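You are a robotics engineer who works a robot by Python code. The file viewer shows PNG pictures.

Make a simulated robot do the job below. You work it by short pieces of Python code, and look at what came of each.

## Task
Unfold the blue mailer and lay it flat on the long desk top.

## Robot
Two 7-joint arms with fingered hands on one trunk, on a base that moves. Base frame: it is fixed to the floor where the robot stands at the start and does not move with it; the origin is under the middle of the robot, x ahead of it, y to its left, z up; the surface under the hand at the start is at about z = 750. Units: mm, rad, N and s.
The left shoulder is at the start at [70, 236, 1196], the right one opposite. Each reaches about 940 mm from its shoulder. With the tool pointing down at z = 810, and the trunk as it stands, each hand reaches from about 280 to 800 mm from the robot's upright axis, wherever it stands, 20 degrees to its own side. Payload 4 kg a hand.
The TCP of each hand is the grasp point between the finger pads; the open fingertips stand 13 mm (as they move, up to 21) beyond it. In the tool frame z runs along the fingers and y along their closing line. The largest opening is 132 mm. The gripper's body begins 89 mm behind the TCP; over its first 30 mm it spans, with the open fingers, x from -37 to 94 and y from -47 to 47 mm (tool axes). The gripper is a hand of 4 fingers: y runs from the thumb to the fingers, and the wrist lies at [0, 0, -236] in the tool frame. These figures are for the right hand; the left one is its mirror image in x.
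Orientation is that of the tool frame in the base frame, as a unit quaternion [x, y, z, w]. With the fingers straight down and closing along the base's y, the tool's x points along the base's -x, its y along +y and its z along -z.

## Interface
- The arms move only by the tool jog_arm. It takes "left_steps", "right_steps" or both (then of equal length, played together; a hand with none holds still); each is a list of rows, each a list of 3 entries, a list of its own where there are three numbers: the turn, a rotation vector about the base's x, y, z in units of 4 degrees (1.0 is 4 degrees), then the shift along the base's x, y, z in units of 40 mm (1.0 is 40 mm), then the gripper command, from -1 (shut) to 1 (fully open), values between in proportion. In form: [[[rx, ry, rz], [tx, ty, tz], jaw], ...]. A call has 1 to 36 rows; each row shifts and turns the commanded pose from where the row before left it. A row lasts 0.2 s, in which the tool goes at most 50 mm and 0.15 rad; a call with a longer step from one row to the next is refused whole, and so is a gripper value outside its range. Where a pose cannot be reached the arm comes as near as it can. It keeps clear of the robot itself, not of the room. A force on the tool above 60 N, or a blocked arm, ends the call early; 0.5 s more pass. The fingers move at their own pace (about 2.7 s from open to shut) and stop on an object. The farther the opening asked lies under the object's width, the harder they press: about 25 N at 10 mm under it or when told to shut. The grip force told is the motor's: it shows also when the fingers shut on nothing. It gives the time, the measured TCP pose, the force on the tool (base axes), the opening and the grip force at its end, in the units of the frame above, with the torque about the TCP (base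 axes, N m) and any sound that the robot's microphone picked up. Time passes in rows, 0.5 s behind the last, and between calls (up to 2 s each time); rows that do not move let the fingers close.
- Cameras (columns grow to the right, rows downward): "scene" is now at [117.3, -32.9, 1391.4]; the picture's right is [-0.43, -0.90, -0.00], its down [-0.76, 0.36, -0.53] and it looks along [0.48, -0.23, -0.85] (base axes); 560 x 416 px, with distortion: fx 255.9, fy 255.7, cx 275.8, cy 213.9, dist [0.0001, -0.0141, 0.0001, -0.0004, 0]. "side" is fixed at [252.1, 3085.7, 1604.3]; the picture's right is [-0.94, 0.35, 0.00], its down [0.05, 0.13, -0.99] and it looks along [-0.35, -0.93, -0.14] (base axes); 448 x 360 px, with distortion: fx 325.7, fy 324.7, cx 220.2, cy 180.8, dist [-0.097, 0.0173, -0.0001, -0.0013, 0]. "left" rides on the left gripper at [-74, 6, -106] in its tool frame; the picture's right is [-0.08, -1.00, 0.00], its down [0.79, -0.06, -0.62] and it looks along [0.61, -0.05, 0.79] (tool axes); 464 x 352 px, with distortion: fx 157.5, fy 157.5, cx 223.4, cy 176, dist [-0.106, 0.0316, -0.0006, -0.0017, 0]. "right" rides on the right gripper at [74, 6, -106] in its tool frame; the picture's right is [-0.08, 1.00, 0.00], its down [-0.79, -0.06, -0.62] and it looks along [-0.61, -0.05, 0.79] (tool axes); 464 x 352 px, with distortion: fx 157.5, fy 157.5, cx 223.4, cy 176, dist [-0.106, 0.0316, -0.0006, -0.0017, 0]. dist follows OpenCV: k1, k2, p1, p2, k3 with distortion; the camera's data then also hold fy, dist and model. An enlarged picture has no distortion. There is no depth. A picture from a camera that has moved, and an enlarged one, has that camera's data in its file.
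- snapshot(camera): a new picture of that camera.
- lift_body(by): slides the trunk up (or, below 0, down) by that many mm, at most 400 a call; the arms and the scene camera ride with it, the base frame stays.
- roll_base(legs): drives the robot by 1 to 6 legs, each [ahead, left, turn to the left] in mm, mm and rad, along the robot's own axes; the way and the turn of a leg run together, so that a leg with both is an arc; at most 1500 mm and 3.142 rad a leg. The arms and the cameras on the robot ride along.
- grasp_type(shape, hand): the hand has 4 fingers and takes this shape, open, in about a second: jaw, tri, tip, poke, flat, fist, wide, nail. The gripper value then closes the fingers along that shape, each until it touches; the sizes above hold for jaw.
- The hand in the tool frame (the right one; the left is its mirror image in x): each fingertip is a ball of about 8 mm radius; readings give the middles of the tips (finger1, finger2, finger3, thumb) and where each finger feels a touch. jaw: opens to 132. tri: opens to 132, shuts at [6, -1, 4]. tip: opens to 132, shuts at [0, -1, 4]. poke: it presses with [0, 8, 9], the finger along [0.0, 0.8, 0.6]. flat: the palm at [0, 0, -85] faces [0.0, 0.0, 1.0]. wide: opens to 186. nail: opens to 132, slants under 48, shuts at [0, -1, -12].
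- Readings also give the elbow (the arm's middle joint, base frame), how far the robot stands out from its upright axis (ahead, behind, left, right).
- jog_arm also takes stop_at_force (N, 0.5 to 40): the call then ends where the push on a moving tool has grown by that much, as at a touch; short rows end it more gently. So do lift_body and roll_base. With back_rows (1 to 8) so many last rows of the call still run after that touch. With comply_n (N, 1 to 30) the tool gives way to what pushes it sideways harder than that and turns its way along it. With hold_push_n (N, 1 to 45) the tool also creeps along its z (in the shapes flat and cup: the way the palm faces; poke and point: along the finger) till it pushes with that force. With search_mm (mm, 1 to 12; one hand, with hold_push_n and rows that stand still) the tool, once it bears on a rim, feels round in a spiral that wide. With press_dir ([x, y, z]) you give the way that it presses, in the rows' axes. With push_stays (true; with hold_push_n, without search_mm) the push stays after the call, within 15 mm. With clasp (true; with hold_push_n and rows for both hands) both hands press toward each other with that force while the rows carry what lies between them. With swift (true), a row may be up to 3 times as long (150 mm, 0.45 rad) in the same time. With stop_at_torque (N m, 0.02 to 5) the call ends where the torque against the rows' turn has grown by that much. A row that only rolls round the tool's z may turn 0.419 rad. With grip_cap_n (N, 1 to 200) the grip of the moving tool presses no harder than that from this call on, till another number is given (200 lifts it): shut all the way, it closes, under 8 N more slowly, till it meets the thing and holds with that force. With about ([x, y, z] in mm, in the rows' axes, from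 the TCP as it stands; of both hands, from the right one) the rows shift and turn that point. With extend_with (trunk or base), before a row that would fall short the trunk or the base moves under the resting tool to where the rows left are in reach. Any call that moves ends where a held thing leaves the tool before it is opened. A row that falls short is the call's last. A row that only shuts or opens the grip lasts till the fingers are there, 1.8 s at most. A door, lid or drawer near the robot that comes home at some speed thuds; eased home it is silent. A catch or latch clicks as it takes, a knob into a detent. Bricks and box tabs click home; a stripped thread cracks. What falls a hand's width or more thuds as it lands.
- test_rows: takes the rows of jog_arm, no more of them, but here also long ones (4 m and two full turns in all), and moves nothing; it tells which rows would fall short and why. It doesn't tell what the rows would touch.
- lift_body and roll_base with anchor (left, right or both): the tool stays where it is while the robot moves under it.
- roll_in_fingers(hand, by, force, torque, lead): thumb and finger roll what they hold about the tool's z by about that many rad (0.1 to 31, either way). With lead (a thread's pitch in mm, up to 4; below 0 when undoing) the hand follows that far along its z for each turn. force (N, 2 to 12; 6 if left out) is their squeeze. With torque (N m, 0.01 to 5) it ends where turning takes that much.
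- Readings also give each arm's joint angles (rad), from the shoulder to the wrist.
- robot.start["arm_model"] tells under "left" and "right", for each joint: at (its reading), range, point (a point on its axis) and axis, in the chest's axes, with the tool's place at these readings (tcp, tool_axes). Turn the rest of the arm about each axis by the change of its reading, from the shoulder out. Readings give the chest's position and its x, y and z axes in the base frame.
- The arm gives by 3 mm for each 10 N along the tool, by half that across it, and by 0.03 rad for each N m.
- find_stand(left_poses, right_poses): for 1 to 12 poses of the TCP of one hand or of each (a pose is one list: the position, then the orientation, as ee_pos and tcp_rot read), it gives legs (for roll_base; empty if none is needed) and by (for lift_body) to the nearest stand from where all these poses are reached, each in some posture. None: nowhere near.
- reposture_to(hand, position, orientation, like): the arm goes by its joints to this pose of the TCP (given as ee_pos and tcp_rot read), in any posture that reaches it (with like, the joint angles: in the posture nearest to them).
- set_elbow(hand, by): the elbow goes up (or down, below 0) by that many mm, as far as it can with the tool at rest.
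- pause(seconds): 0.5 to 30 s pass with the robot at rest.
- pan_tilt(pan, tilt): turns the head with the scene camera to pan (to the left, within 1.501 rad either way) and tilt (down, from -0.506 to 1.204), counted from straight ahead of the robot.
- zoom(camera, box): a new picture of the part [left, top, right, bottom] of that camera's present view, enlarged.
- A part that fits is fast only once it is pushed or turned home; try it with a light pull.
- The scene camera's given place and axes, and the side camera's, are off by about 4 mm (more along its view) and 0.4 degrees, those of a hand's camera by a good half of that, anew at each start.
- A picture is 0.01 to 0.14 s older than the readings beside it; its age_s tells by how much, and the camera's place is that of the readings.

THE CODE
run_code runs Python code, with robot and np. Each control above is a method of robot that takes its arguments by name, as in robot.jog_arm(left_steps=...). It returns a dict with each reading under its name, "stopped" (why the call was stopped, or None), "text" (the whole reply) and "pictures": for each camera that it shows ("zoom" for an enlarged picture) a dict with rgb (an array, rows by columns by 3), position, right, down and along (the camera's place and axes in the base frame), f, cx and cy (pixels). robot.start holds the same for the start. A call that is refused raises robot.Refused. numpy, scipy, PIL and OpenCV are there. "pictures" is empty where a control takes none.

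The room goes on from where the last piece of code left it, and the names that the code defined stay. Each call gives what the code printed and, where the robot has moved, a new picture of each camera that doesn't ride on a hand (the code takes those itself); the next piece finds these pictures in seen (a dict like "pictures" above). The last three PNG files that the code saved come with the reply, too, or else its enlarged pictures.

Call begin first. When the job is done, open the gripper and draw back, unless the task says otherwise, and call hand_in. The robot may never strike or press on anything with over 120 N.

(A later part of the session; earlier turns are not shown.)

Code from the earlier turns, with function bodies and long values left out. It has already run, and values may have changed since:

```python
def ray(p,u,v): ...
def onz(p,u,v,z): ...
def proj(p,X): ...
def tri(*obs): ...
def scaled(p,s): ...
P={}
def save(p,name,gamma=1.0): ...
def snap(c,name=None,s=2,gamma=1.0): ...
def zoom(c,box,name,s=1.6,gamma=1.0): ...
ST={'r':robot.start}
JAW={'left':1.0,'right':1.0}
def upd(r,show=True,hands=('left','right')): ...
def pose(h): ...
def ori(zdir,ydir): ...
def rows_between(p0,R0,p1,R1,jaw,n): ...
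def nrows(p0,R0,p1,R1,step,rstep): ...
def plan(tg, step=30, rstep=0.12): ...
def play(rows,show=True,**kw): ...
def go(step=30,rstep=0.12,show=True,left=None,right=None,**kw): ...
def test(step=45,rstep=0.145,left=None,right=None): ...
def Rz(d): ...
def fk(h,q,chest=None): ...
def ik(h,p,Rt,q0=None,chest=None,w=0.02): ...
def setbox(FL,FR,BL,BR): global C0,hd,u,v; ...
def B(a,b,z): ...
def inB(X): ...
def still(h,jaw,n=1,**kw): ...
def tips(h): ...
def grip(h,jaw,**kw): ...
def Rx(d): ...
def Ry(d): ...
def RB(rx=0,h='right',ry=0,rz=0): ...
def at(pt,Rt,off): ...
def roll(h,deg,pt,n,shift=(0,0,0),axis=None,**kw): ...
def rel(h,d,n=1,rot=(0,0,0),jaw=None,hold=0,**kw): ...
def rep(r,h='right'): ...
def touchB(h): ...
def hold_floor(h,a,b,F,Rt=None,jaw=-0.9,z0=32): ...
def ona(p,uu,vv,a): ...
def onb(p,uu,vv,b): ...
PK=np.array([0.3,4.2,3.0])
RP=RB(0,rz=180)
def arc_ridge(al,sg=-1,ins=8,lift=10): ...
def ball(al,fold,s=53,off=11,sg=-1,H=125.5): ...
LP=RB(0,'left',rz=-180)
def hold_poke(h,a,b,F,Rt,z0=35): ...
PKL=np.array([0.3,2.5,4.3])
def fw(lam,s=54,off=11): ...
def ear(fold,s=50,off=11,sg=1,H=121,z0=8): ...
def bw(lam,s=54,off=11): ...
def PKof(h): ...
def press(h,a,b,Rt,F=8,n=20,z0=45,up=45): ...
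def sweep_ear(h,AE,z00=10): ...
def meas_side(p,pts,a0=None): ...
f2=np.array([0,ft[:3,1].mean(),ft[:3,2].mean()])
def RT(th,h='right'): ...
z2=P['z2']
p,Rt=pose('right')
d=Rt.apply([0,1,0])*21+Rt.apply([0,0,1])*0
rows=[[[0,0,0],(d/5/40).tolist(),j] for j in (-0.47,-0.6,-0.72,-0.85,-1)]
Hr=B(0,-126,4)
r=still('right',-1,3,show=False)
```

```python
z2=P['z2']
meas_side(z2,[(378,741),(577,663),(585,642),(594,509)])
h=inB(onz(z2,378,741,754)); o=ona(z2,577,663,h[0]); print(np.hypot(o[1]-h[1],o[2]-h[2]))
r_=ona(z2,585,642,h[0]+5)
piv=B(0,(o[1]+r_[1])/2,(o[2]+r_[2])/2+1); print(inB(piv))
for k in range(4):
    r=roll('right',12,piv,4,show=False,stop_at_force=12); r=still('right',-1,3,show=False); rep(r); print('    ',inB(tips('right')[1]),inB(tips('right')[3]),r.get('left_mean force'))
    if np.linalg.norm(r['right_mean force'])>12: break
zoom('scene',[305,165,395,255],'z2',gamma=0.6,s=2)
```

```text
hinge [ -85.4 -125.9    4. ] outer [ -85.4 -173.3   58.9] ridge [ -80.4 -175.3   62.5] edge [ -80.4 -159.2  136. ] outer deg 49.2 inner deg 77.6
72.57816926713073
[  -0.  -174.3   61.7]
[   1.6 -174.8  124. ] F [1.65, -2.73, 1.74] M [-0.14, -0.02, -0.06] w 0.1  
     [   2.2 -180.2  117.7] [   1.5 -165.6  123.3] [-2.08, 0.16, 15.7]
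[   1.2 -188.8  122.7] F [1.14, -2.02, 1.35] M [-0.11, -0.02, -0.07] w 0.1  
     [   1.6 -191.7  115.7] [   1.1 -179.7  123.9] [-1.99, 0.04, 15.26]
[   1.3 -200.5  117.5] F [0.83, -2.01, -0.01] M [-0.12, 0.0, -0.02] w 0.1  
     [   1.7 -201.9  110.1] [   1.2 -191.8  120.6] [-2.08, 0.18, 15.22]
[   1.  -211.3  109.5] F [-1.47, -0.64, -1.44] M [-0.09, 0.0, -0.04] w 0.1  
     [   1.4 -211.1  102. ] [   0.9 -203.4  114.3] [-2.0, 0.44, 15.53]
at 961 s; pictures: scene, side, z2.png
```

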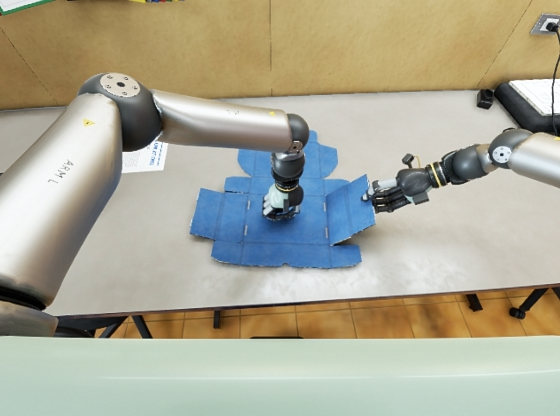

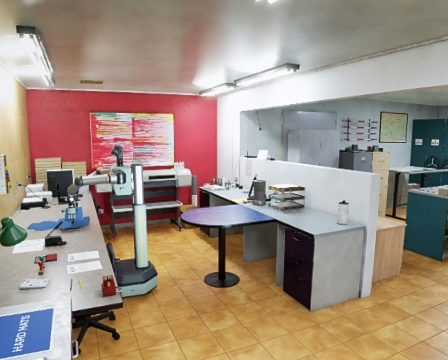

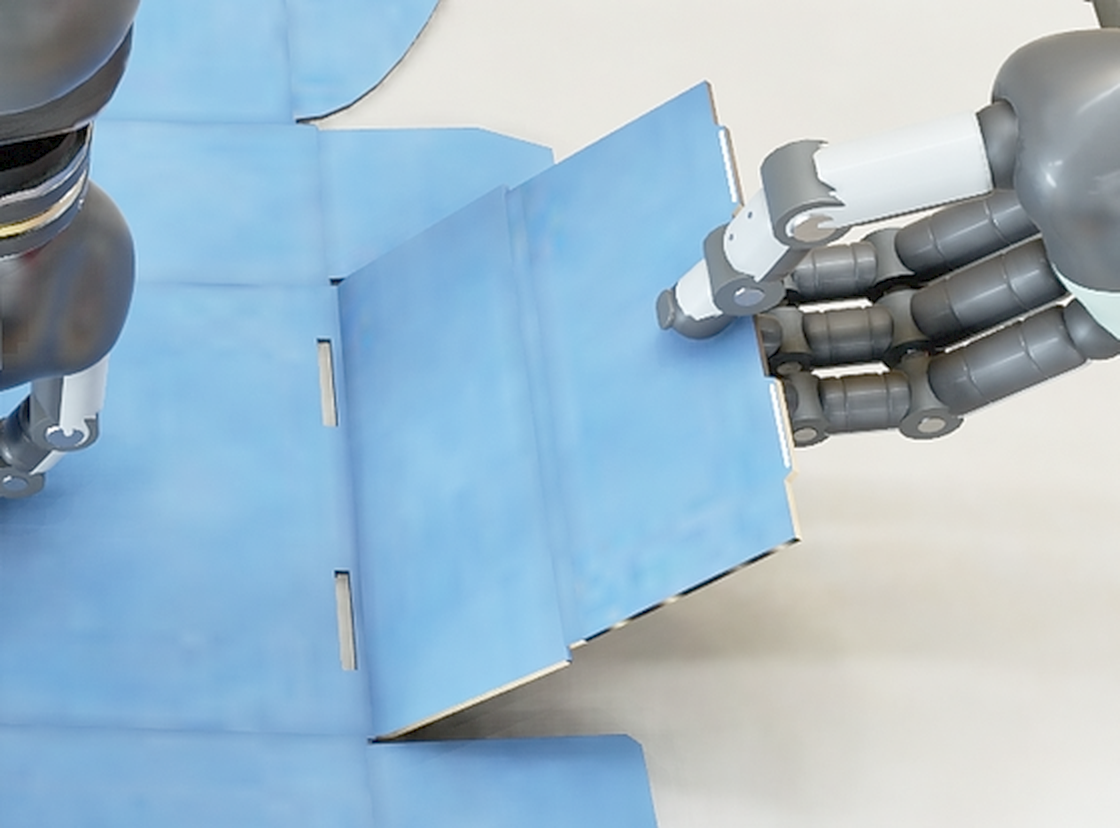

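```python
meas_side(P['z2'],[(378,741),(570,662),(586,641),(800,540)])
for k in range(2):
    r=roll('right',11,piv,4,show=False,stop_at_force=12); r=still('right',-1,3,show=False); rep(r); print('    ',inB(tips('right')[1]),inB(tips('right')[3]),r.get('left_mean force'))
r=robot.pause(seconds=4); upd(r,False)
zoom('scene',[305,165,395,255],'z1',gamma=0.6,s=2)
r=roll('right',-16,piv,5,show=False)
grip('right',-0.45)
zoom('scene',[305,165,395,255],'z2',gamma=0.6,s=2)
```

```text
hinge [ -85.5 -126.3    4. ] outer [ -85.5 -171.6   59.4] ridge [ -80.5 -175.9   63.1] edge [ -80.5 -217.6  122.8] outer deg 50.7 inner deg 55.1
[   1.1 -219.1  104.1] F [1.03, -0.14, -2.19] M [-0.14, 0.05, -0.05] w 0.1  
     [   1.5 -217.5   96.8] [   1.1 -212.3  110.3] [-2.19, 0.62, 15.85]
[   1.7 -226.6   91.9] F [0.79, 0.0, -2.02] M [-0.12, 0.05, -0.05] w 0.1  
     [   2.2 -223.6   85. ] [   1.7 -221.1   99.3] [-1.71, 0.14, 15.69]
right [ 521.3 -478.6  857. ] F [-0.3 -0.6  0.1] M [0.0, 0.01, -0.01] w 36.3 g 0.1
  left_touch [None, None, None, [0.4, 4.7, 13.9]]
at 972 s; pictures: scene, side, z1.png, z2.png
```

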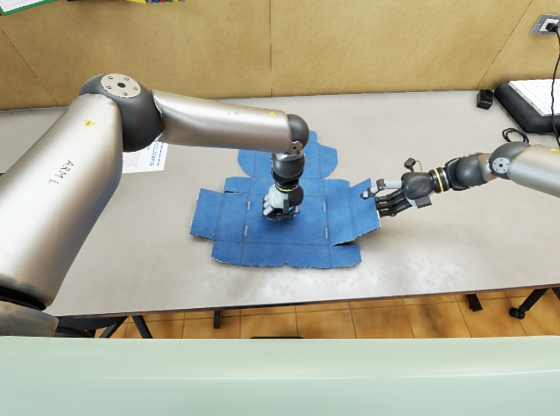

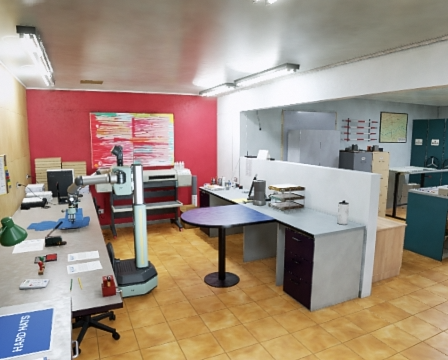

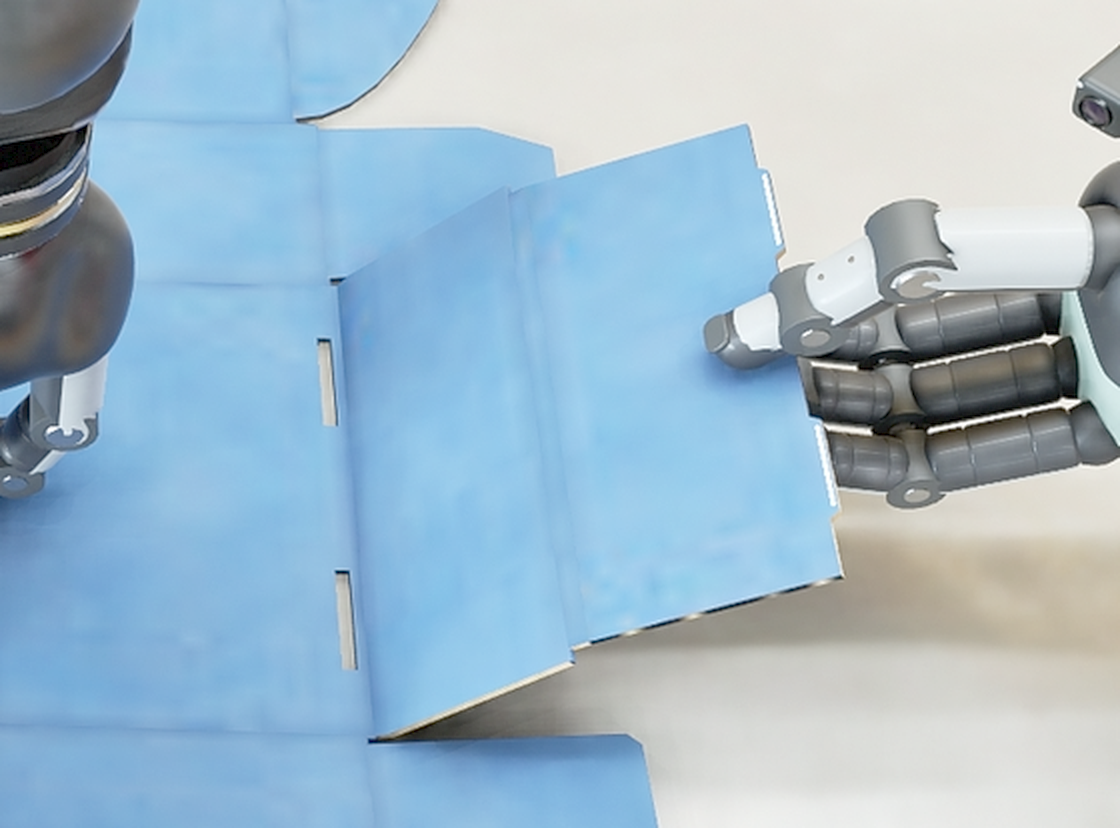

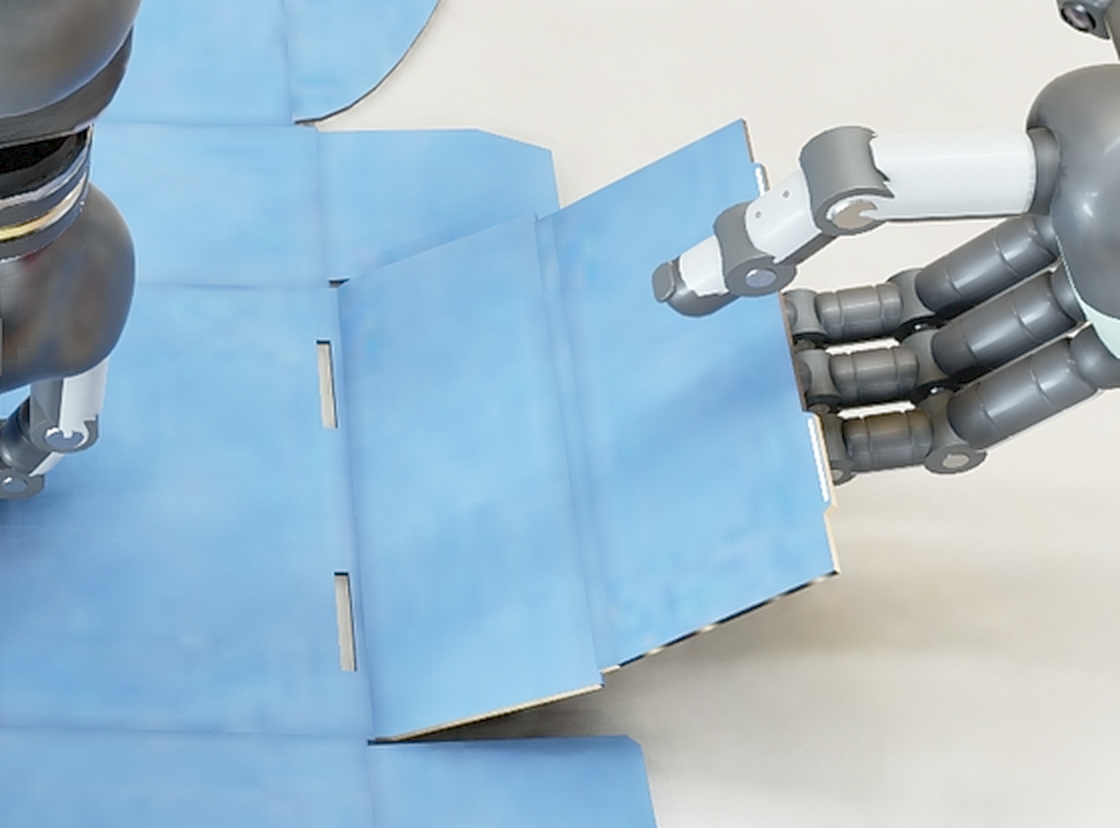

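```python
meas_side(P['z1'],[(378,741),(573,662),(590,642),(843,576)])
meas_side(P['z2'],[(378,742),(602,685),(620,666),(838,572)])
p,Rt=pose('right')
r=roll('right',10,Hr,4,show=False)
p,Rt=pose('right')
go(step=8,right=(p-Rt.apply([0,0,45]),None))
zoom('scene',[305,165,395,255],'z1',gamma=0.6,s=2)
```

```text
hinge [ -85.3 -126.3    4. ] outer [ -85.3 -172.4   59.5] ridge [ -80.3 -177.2   62.6] edge [ -80.3 -235.3  104.2] outer deg 50.2 inner deg 35.6
hinge [ -85.2 -126.5    4. ] outer [ -85.2 -184.5   46.3] ridge [ -80.2 -189.8   49. ] edge [ -80.2 -233.5  107.1] outer deg 36.1 inner deg 53.1
right [ 519.2 -537.3  856.7] F [-1.2  0.5  0.8] M [-0.01, 0.0, 0.02] w 36.3 g 0.1
  left_touch [None, None, None, [0.9, 3.8, 13.5]]
at 975 s; pictures: scene, side, z1.png
```

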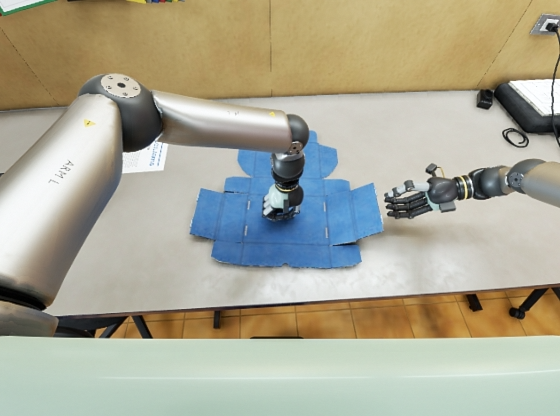

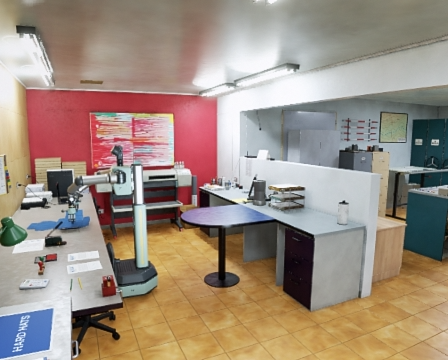

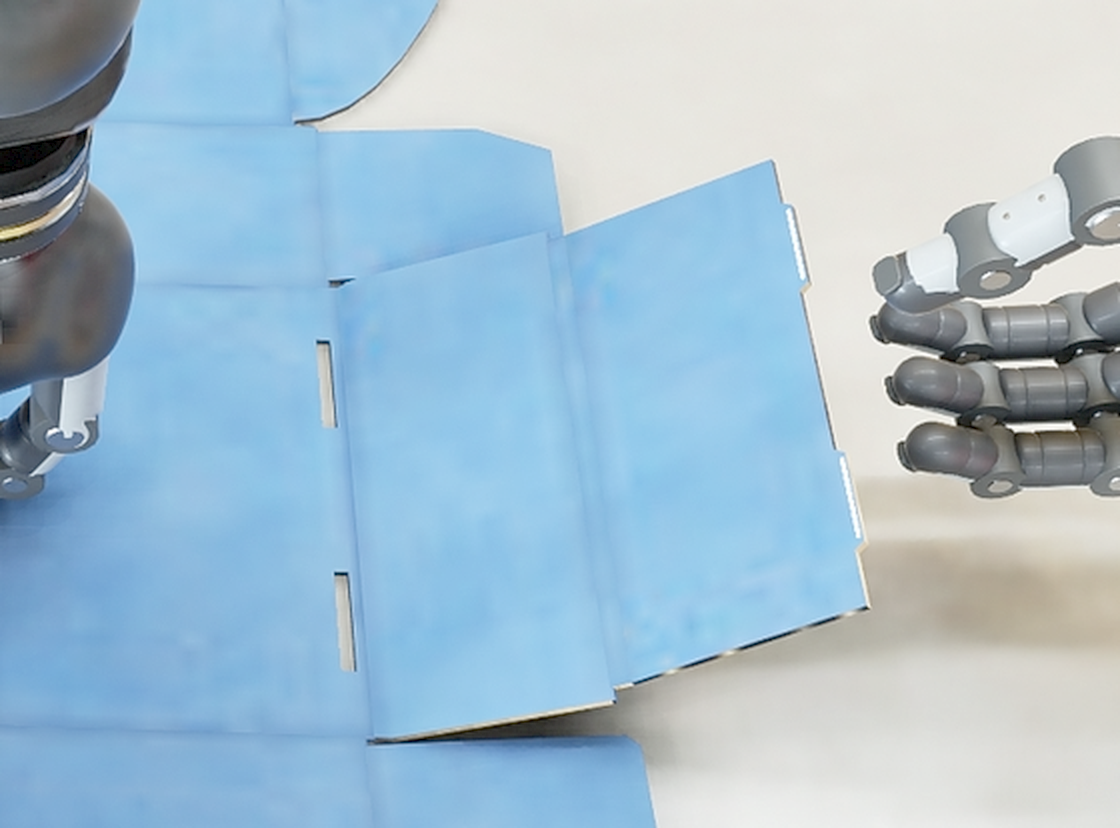

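```python
meas_side(P['z1'],[(378,742),(615,701),(633,684),(869,607)])
go(step=15,right=(at(B(0,-270,140),RT(10),[0,0,5]),RT(10),-0.9),show=False)
grip('right',-0.9)
f0=np.array([0,0,5.])
go(step=8,right=[(at(B(0,-222,110),RT(0),f0),RT(0)),(at(B(0,-232,80),RT(0),f0),RT(0)),(at(B(0,-250,45),RT(0),f0),RT(0)),(at(B(0,-255,22),RT(0),f0),RT(0))],stop_at_force=6,show=False)
r=play({'right':[[[0,0,0],[0,0,0],-0.9]]*20},show=False,hold_push_n=8,press_dir=[0,0,-1]); rep(r)
go(step=6,right=(at(B(0,-255,60),RT(0),f0),RT(0)),show=False)
go(step=20,right=(at(B(0,-360,140),RT(10),f0),RT(10)),show=False)
zoom('scene',[315,185,395,255],'z2',gamma=0.6,s=2)
```

```text
hinge [ -85.1 -126.6    4. ] outer [ -85.1 -191.1   36.1] ridge [ -80.1 -196.7   37.7] edge [ -80.1 -248.7   88.1] outer deg 26.5 inner deg 44.1
right [ 517.9 -531.8  893.7] F [0.6 0.6 0. ] M [-0.01, -0.02, -0.01] w 6.9 g 0.1
  left_touch [None, None, None, [0.9, 2.8, 13.3]]
[   0.  -255.7   17.8] F [-1.61, 0.23, 6.47] M [0.07, 0.01, 0.04] w 6.4
at 993 s; pictures: scene, side, z2.png
```

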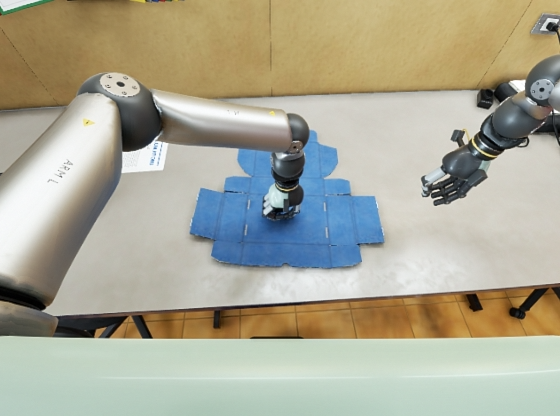

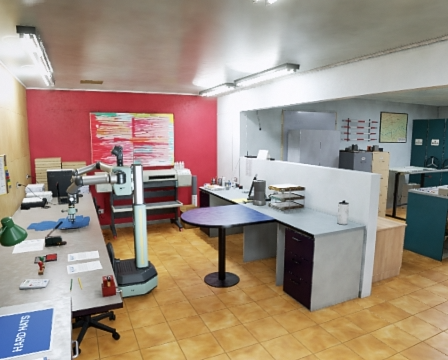

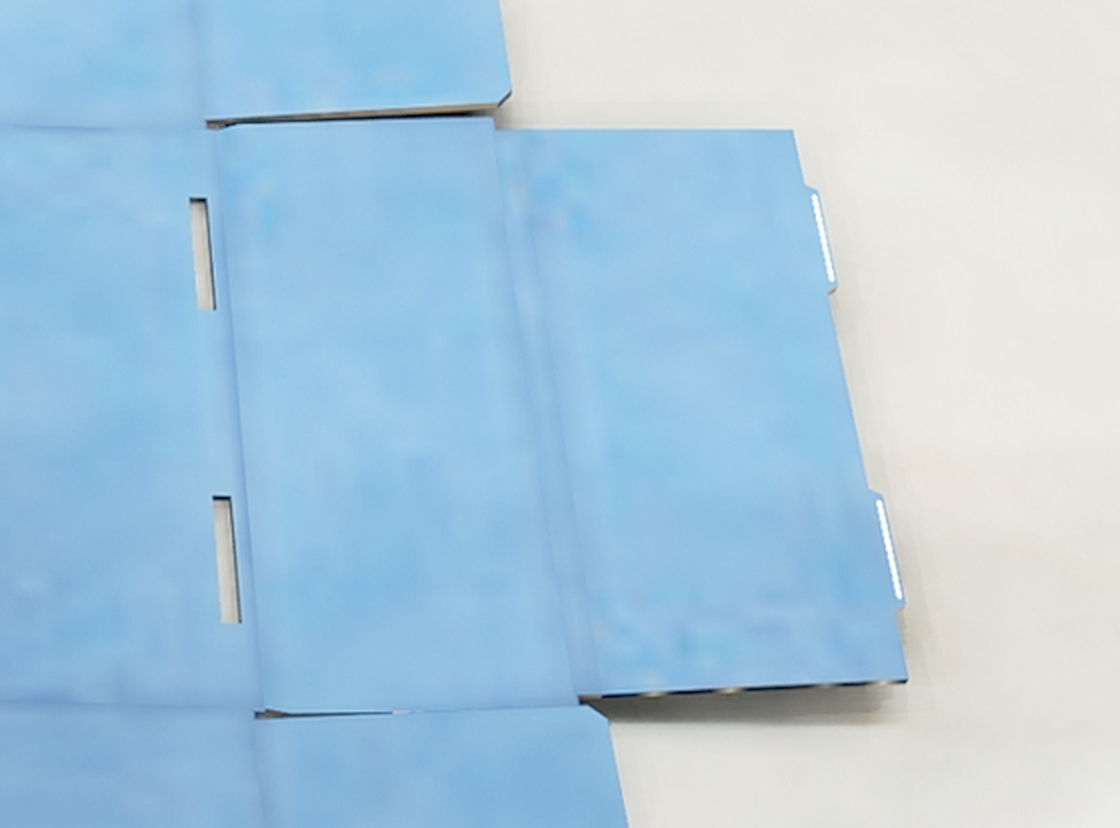

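```python
meas_side(P['z2'],[(266,709),(579,701),(601,695),(907,681)])
rel('left',[0,0,25],5,show=False)
go(step=20,left=[(at(B(0,30,100),LP,PKL),LP),(at(B(0,290,150),LP,PKL),LP)],show=False)
r=robot.grasp_type(shape='jaw',hand='left'); upd(r,False); JAW['left']=1
grip('left',-0.35)
r=robot.grasp_type(shape='poke',hand='right'); upd(r,False); JAW['right']=1
go(step=20,right=(at(B(0,-15,110),RP,PK),RP),show=False)
hold_poke('right',0,-15,15,RP)
zoom('scene',[175,180,255,250],'z2',gamma=0.6,s=2)
ft=np.array(ST['r']['left_fingertips']); f2=np.array([0,ft[:3,1].mean(),ft[:3,2].mean()]); print(f2)
TL=lambda th:RT(th,'left')
test(left=[(at(B(0,300,60),TL(28),f2),TL(28)),(at(B(0,260,13),TL(28),f2),TL(28)),(at(B(0,170,115),TL(5),f2),TL(5)),(at(B(0,235,75),TL(85),f2),TL(85))])
```

```text
hinge [ -83.8 -126.     4. ] outer [ -83.8 -198.5   12.8] ridge [ -78.8 -206.2    6.2] edge [ -78.8 -274.9   17.9] outer deg 6.9 inner deg 9.7
left [536.4  26.1 904.2] F [0.3 0.2 0. ] M [-0.02, 0.02, 0.0] w 42.7 g 0.0
[-0.6 -7.8 15.8] F [-1.23, 2.5, 12.55] M [-0.11, 0.06, 0.01] w 0.0  
[ 0.  29.6  5.1]
19 rows: every row is in reach
left fingertips at the last pose, as now bent (base frame): [[558.0, -28.0, 825.0], [535.0, -27.0, 824.0], [512.0, -27.0, 825.0], [534.0, -32.0, 885.0]]
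at 1015 s; pictures: scene, side, z2.png
```

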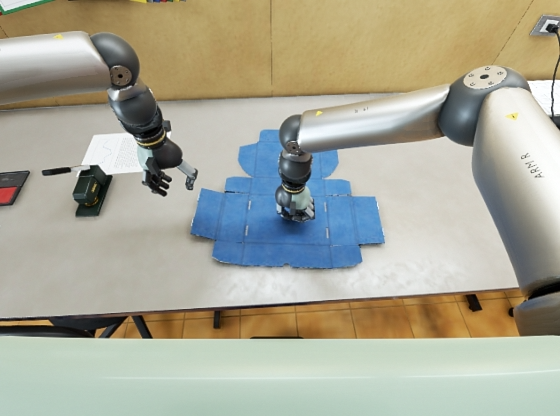

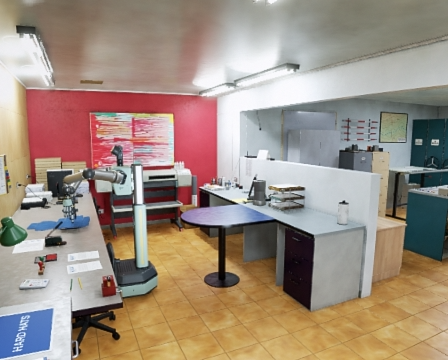

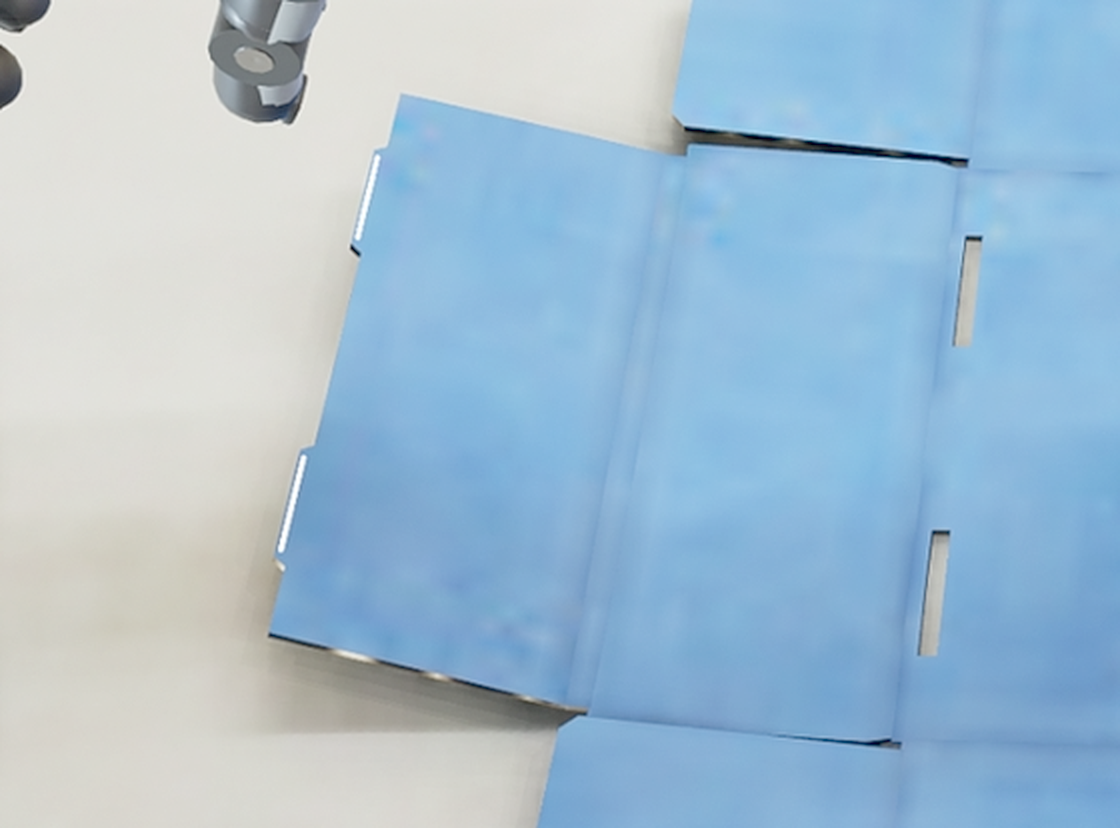

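```python
meas_side(P['z2'],[(890,741),(588,712),(566,706),(270,635)])
za=zoom('scene',[30,145,130,225],'z1',s=1.5); zb=zoom('side',[25,225,75,270],'z3',s=2)
q=ST['r']['left_joint angles']
for th,b,zz in ((28,290,14),(60,220,95),(75,230,85),(85,235,75)):
    qq,e,m=ik('left',at(B(0,b,zz),TL(th),[0,9,5]),TL(th),q); print(th,np.array(fk('left',qq)[2][3:]).round().tolist(),round(e,3))
```

```text
hinge [-82.8 124.2   4. ] outer [-82.8 195.4  15.2] ridge [-77.8 202.9   8. ] edge [-77.8 265.7  40.8] outer deg 9.0 inner deg 27.6
28 [[297.0, 269.0, 1174.0], [523.0, 149.0, 1057.0], [538.0, 133.0, 981.0], [537.0, 108.0, 933.0]] 0.0
60 [[269.0, 288.0, 1158.0], [504.0, 188.0, 1039.0], [539.0, 163.0, 974.0], [537.0, 115.0, 946.0]] 0.0
75 [[270.0, 280.0, 1130.0], [488.0, 221.0, 961.0], [540.0, 199.0, 906.0], [538.0, 146.0, 892.0]] 0.0
85 [[273.0, 258.0, 1084.0], [470.0, 233.0, 884.0], [540.0, 213.0, 855.0], [539.0, 158.0, 850.0]] 0.0
at 1015 s; pictures: z1.png, z3.png
```

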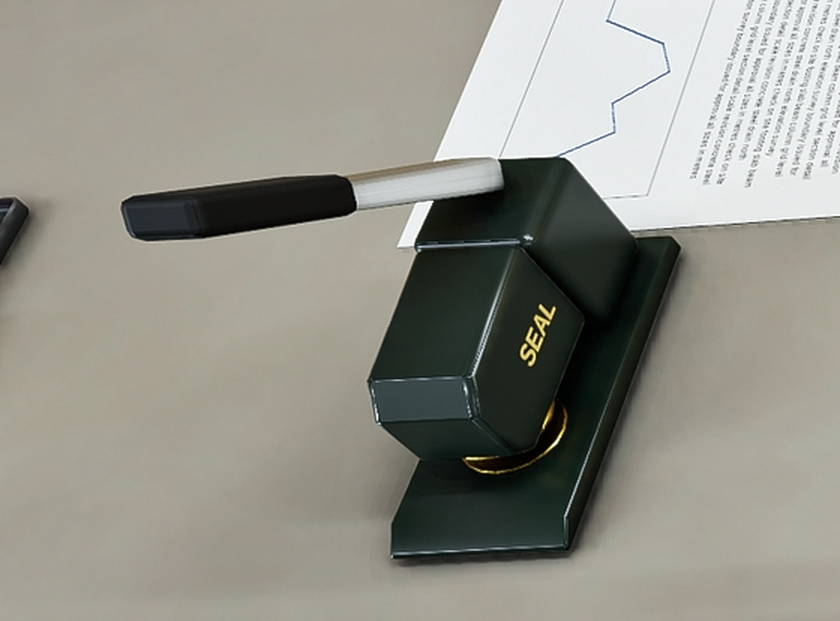

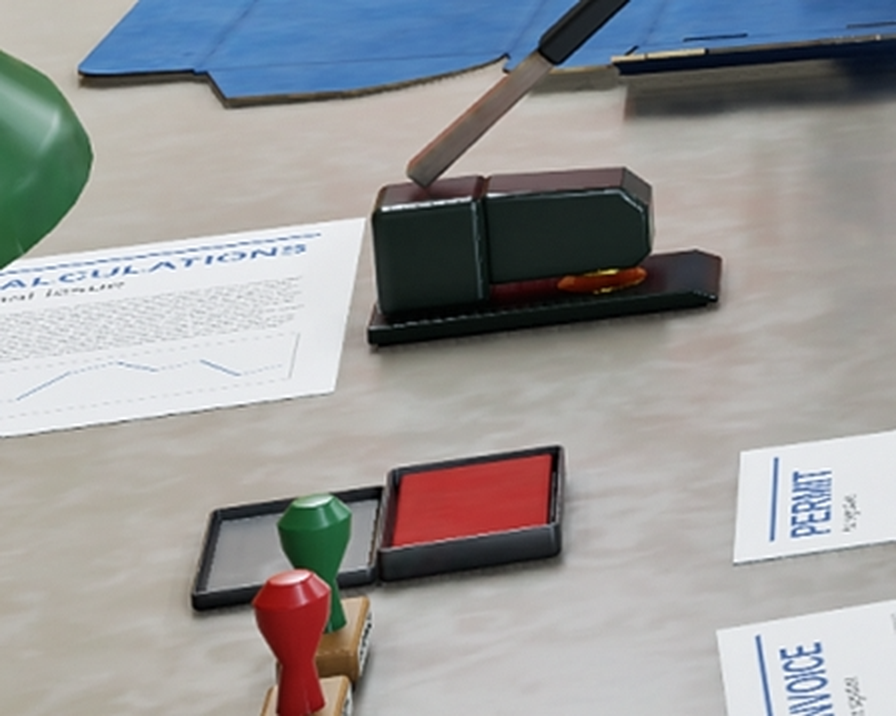

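```python
go(step=15,left=[(at(B(0,298,80),TL(28),f2),TL(28)),(at(B(0,290,28),TL(28),f2),TL(28))],show=False)
go(step=3,left=(at(B(0,284,17),TL(28),f2),TL(28)),stop_at_force=2,show=False)
go(step=4,left=(at(B(0,251,17),TL(28),f2),TL(28)),stop_at_force=3)
print(np.array([inB(t) for t in tips('left')]),touchB('left'))
for el,th in ((15,28),(26,27),(38,25),(48,22),(54,20)):
    b=(124+128*np.cos(np.radians(el))); zz=4+128*np.sin(np.radians(el))
    r=go(step=6,left=(at(B(0,b,zz),TL(th),f2),TL(th)),stop_at_force=5,show=False); rep(r,'left')
p,Rt=pose('left')
d=Rt.apply([0,1,0])*20
play({'left':[[[0,0,0],(d/5/40).tolist(),j] for j in (-0.47,-0.58,-0.68,-0.76,-0.82)]},grip_cap_n=200)
grip('left',-0.82)
print(np.array([inB(t) for t in tips('left')]))
zoom('scene',[170,160,260,250],'z2',gamma=0.6,s=2)
snap('left',gamma=0.7)
```

```text
left [532.2 -35.1 785. ] F [ 0.1 -0.4  0.5] M [-0.02, 0.0, 0.0] w 42.7 g 0.1
  right_touch [None, None, None, [-2.6, 4.2, 13.7]]
[[ 22.7 249.4  17. ]
 [ -0.2 251.4  15.7]
 [-23.6 250.8  15.9]
 [ -1.  196.9  46. ]] []
[  1.8 224.3  55.3] F [-0.7, -0.2, -0.9] M [0.0, 0.01, -0.01] w 42.7  
[ -2.  215.6  77.7] F [-0.1, 0.1, -0.1] M [0.01, -0.02, -0.02] w 42.6  
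[  0.4 200.8  99.4] F [0.0, 1.0, -0.4] M [-0.01, 0.0, 0.03] w 42.6  
[  0.7 183.6 115.6] F [0.8, -0.4, -0.7] M [-0.01, 0.0, -0.01] w 42.6  
[  0.8 173.2 122.5] F [0.0, -0.1, -0.8] M [0.0, -0.05, 0.0] w 42.6  
left [532.5 -69.8 867.1] F [ 0.6  1.1 -0.2] M [0.01, 0.0, 0.02] w 15.7 g 11.2
  right_touch [None, None, None, [-3.1, 3.5, 13.8]]
left [532.6 -69.9 867.3] F [ 0.4  0.3 -0.2] M [0.0, 0.01, 0.01] w 11.7 g 0.0
  left_touch [[-23.7, 6.6, 8.9], None, None, None]
  right_touch [None, None, None, [-2.8, 2.6, 13.2]]
[[ 23.8 203.3 107.2]
 [  0.9 203.5 109. ]
 [-20.8 203.6 108.5]
 [  0.3 177.3 119.5]]
at 1032 s; pictures: scene, side, z2.png, left.png
```

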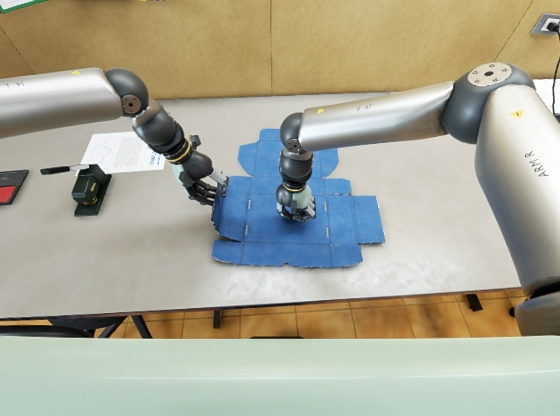

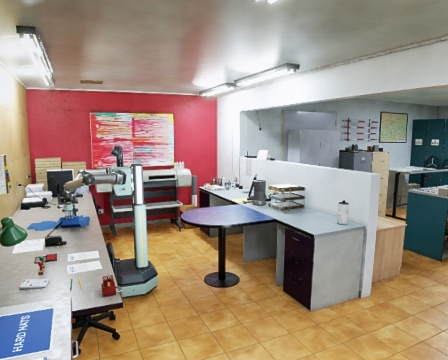

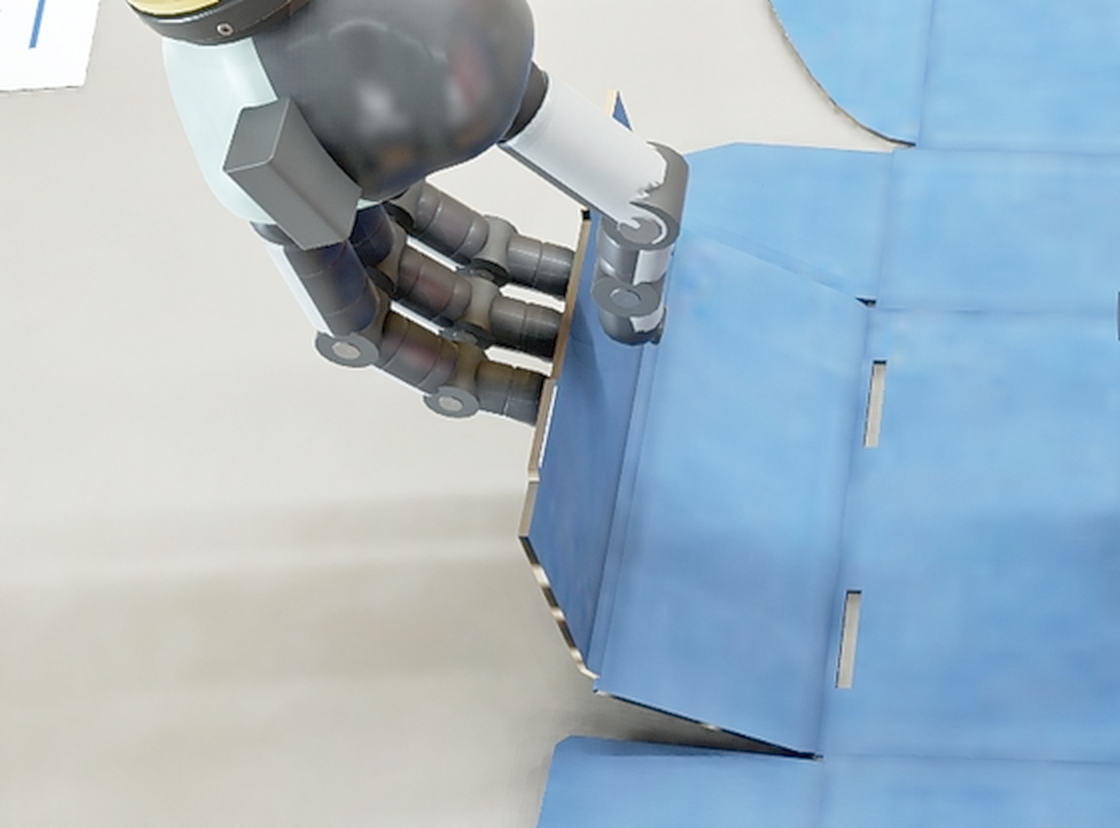

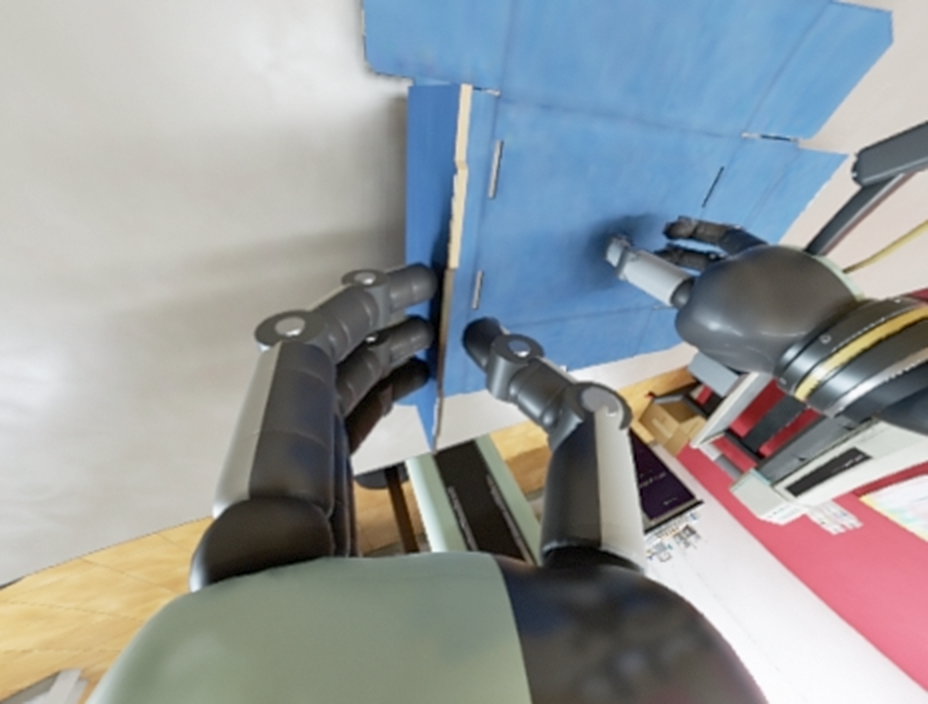

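```python
meas_side(P['z2'],[(812,755),(596,690),(584,672),(523,537)])
rel('left',[0,1,-10],4,show=False)
grip('left',-1)
print(np.array([inB(t) for t in tips('left')]))
Hl=B(0,124,4)
r=roll('left',21,Hl,9,show=False); r=still('left',-1,3,show=False); rep(r,'left')
print(np.array([inB(t) for t in tips('left')]))
zoom('scene',[170,160,260,250],'z2',gamma=0.6,s=2)
```

```text
hinge [-82.9 125.    4. ] outer [-82.9 184.7  43.6] ridge [-77.9 188.7  45.2] edge [-77.9 190.5 121.7] outer deg 33.6 inner deg 88.7
left [532.4 -68.5 858.5] F [0.5 2.9 1.8] M [0.15, 0.02, -0.04] w 3.0 g 25.0
  left_touch [[-22.9, 3.2, 6.4], [0.1, 2.2, 6.5], [22.4, 2.6, 5.8], [-0.7, -2.0, 0.3]]
  right_touch [None, None, None, [-2.4, 4.6, 14.5]]
[[ 23.3 199.1 102.1]
 [  1.1 199.5 101.2]
 [-22.5 199.3 102.6]
 [  0.2 184.6 109.9]]
[ -0.7 151.7 125. ] F [-1.09, 2.32, 1.27] M [0.11, -0.01, 0.02] w 3.5  
[[ 22.  159.5 120.9]
 [ -0.2 160.1 120.4]
 [-23.8 159.4 121.7]
 [ -1.1 143.1 123.2]]
at 1039 s; pictures: scene, side, z2.png
```

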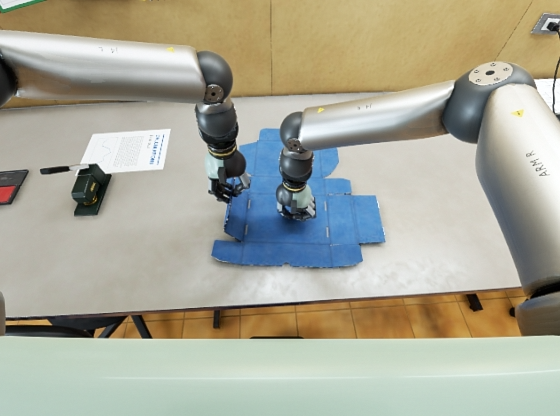

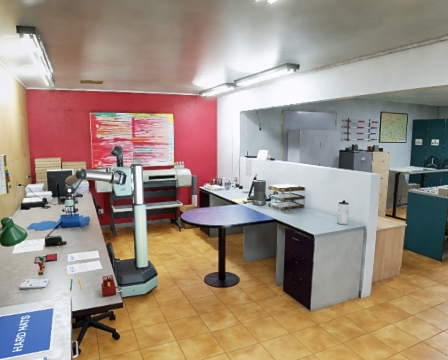

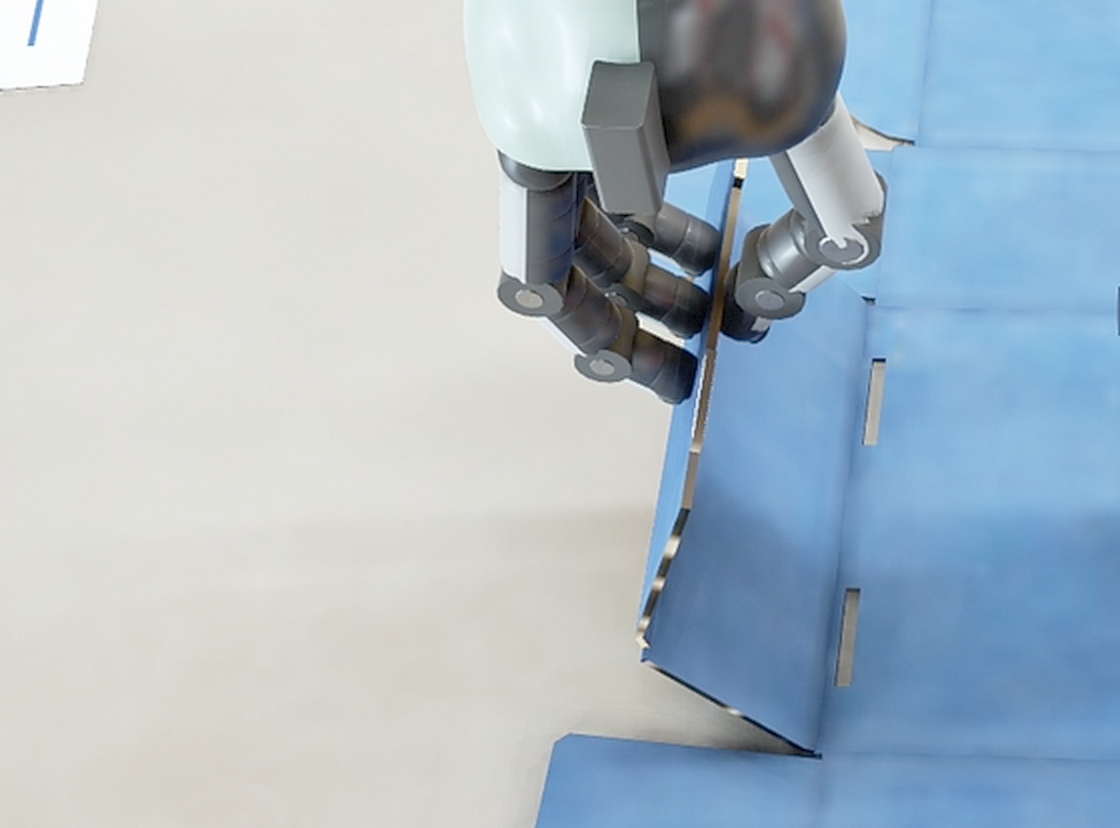

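```python
z2=P['z2']
meas_side(z2,[(812,753),(643,659),(640,637),(683,511)])
h=inB(onz(z2,812,753,754)); o=ona(z2,643,659,h[0]); r_=ona(z2,640,637,h[0]+5)
piv=B(0,(o[1]+r_[1])/2,(o[2]+r_[2])/2+1); print(inB(piv))
for k in range(7):
    r=roll('left',-11.7,piv,4,show=False,stop_at_force=12); r=still('left',-1,3,show=False); rep(r,'left'); print('    ',inB(tips('left')[1]),inB(tips('left')[3]),r.get('right_mean force'))
    if np.linalg.norm(r['left_mean force'])>12: break
zoom('scene',[170,160,260,250],'z2',gamma=0.6,s=2)
```

```text
hinge [-82.8 124.7   4. ] outer [-82.8 167.1  62.3] ridge [-77.8 168.   66.3] edge [-77.8 144.7 135.7] outer deg 54.0 inner deg 71.5
[ -0.  167.5  65.3]
[  0.7 162.9 126.9] F [-1.18, 2.16, 1.56] M [0.13, 0.01, -0.06] w 3.5  
     [  1.2 170.2 120.7] [  0.3 154.2 126.9] [-0.58, 0.24, 15.68]
[  1.  177.  127.3] F [-2.01, 2.49, 1.93] M [0.17, 0.0, -0.02] w 3.5  
     [  1.5 183.  119.8] [  0.6 168.5 129. ] [-0.24, -0.53, 14.95]
[  0.2 190.1 124.8] F [-0.29, 3.74, 3.52] M [0.21, -0.02, -0.02] w 3.6  
     [  0.7 194.4 116.2] [ -0.2 182.  128.2] [-0.41, -0.52, 15.19]
[ -0.5 201.7 118.9] F [-1.49, 5.44, 5.09] M [0.19, 0.01, -0.03] w 3.3  
     [ -0.  204.1 109.6] [ -1.  194.5 123.9] [0.02, -1.22, 14.73]
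[  0.9 212.1 111.4] F [-1.86, 3.97, 3.69] M [0.08, 0.02, -0.03] w 3.7  
     [  1.5 212.6 101.8] [  0.5 206.1 117.7] [-0.15, -0.7, 15.25]
[  0.5 220.1  98.7] F [1.32, 2.3, 0.86] M [0.08, 0.02, -0.04] w 3.8  
     [  1.  218.7  89.2] [  1.2 216.4 104.8] [-0.8, -1.19, 14.83]
[  0.3 224.5  88.3] F [1.47, 2.24, 0.36] M [0.08, -0.02, -0.06] w 3.5  
     [  0.7 221.2  79.3] [  1.  222.1  95. ] [-0.24, -0.6, 15.4]
at 1053 s; pictures: scene, side, z2.png
```

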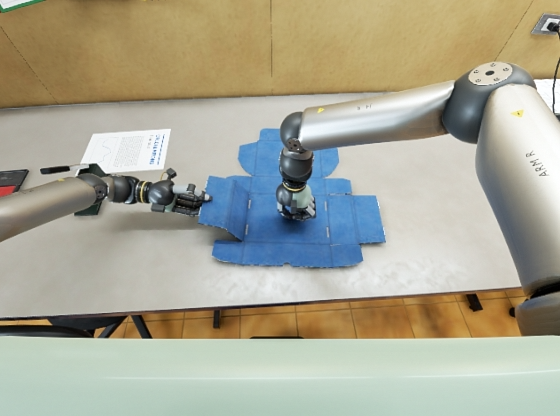

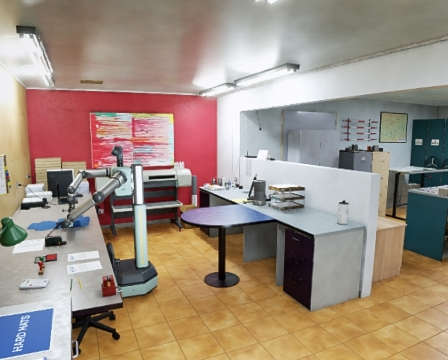

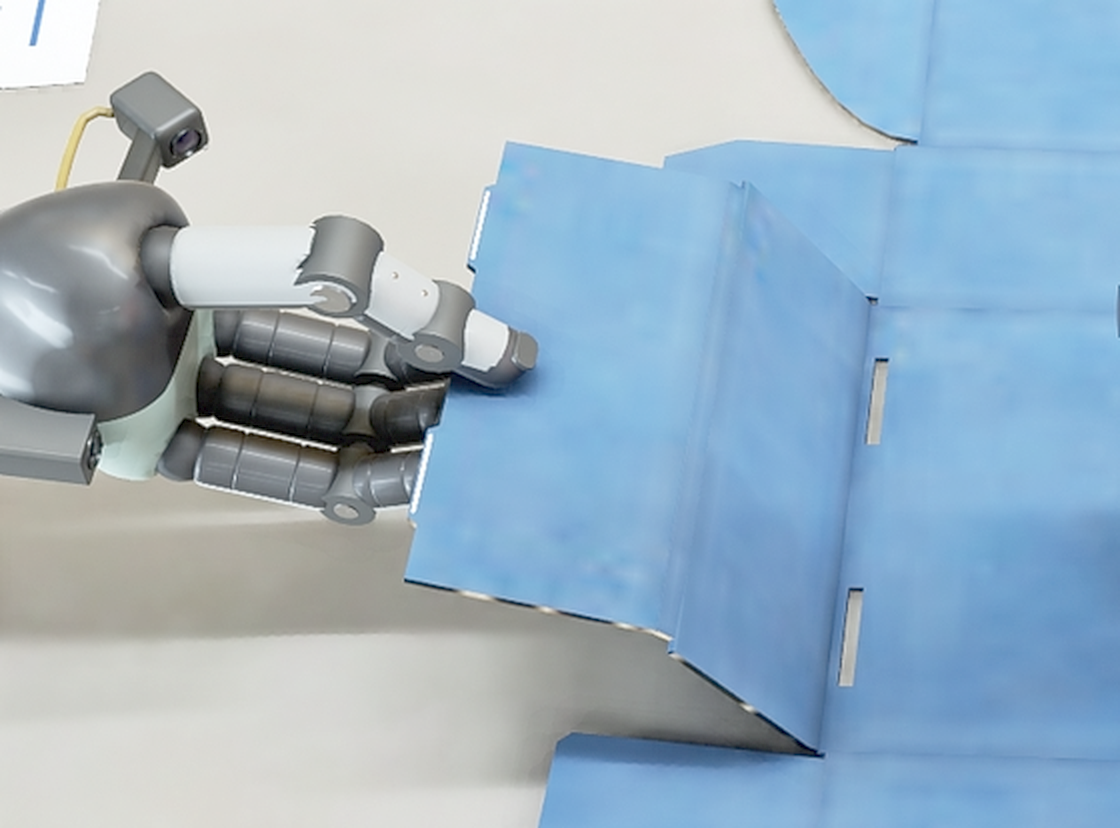

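```python
meas_side(P['z2'],[(814,752),(670,654),(650,631),(405,581)])
r=roll('left',20,piv,6,show=False,stop_at_force=12)
grip('left',-0.45)
r=roll('left',-8,Hl,4,show=False)
p,Rt=pose('left')
go(step=8,left=(p-Rt.apply([0,0,30]),None),show=False)
go(step=10,left=(at(B(0,300,130),TL(45),[0,0,5]),TL(45)))
zoom('scene',[170,160,260,250],'z2',gamma=0.6,s=2)
```

```text
hinge [-82.6 124.9   4. ] outer [-82.6 159.8  65.1] ridge [-77.6 165.5  69.3] edge [-77.6 229.8  94.3] outer deg 60.3 inner deg 21.2
left [532.4 -47.6 854.1] F [-0.3  0.4 -0.5] M [-0.01, 0.01, -0.03] w 35.9 g 0.1
  right_touch [None, None, None, [-3.7, 3.4, 12.6]]
left [536.4  39.3 882.3] F [-0.2 -0.1 -1. ] M [0.01, 0.0, -0.01] w 35.9 g 0.0
  right_touch [None, None, None, [-3.4, 2.7, 14.5]]
at 1062 s; pictures: scene, side, z2.png
```

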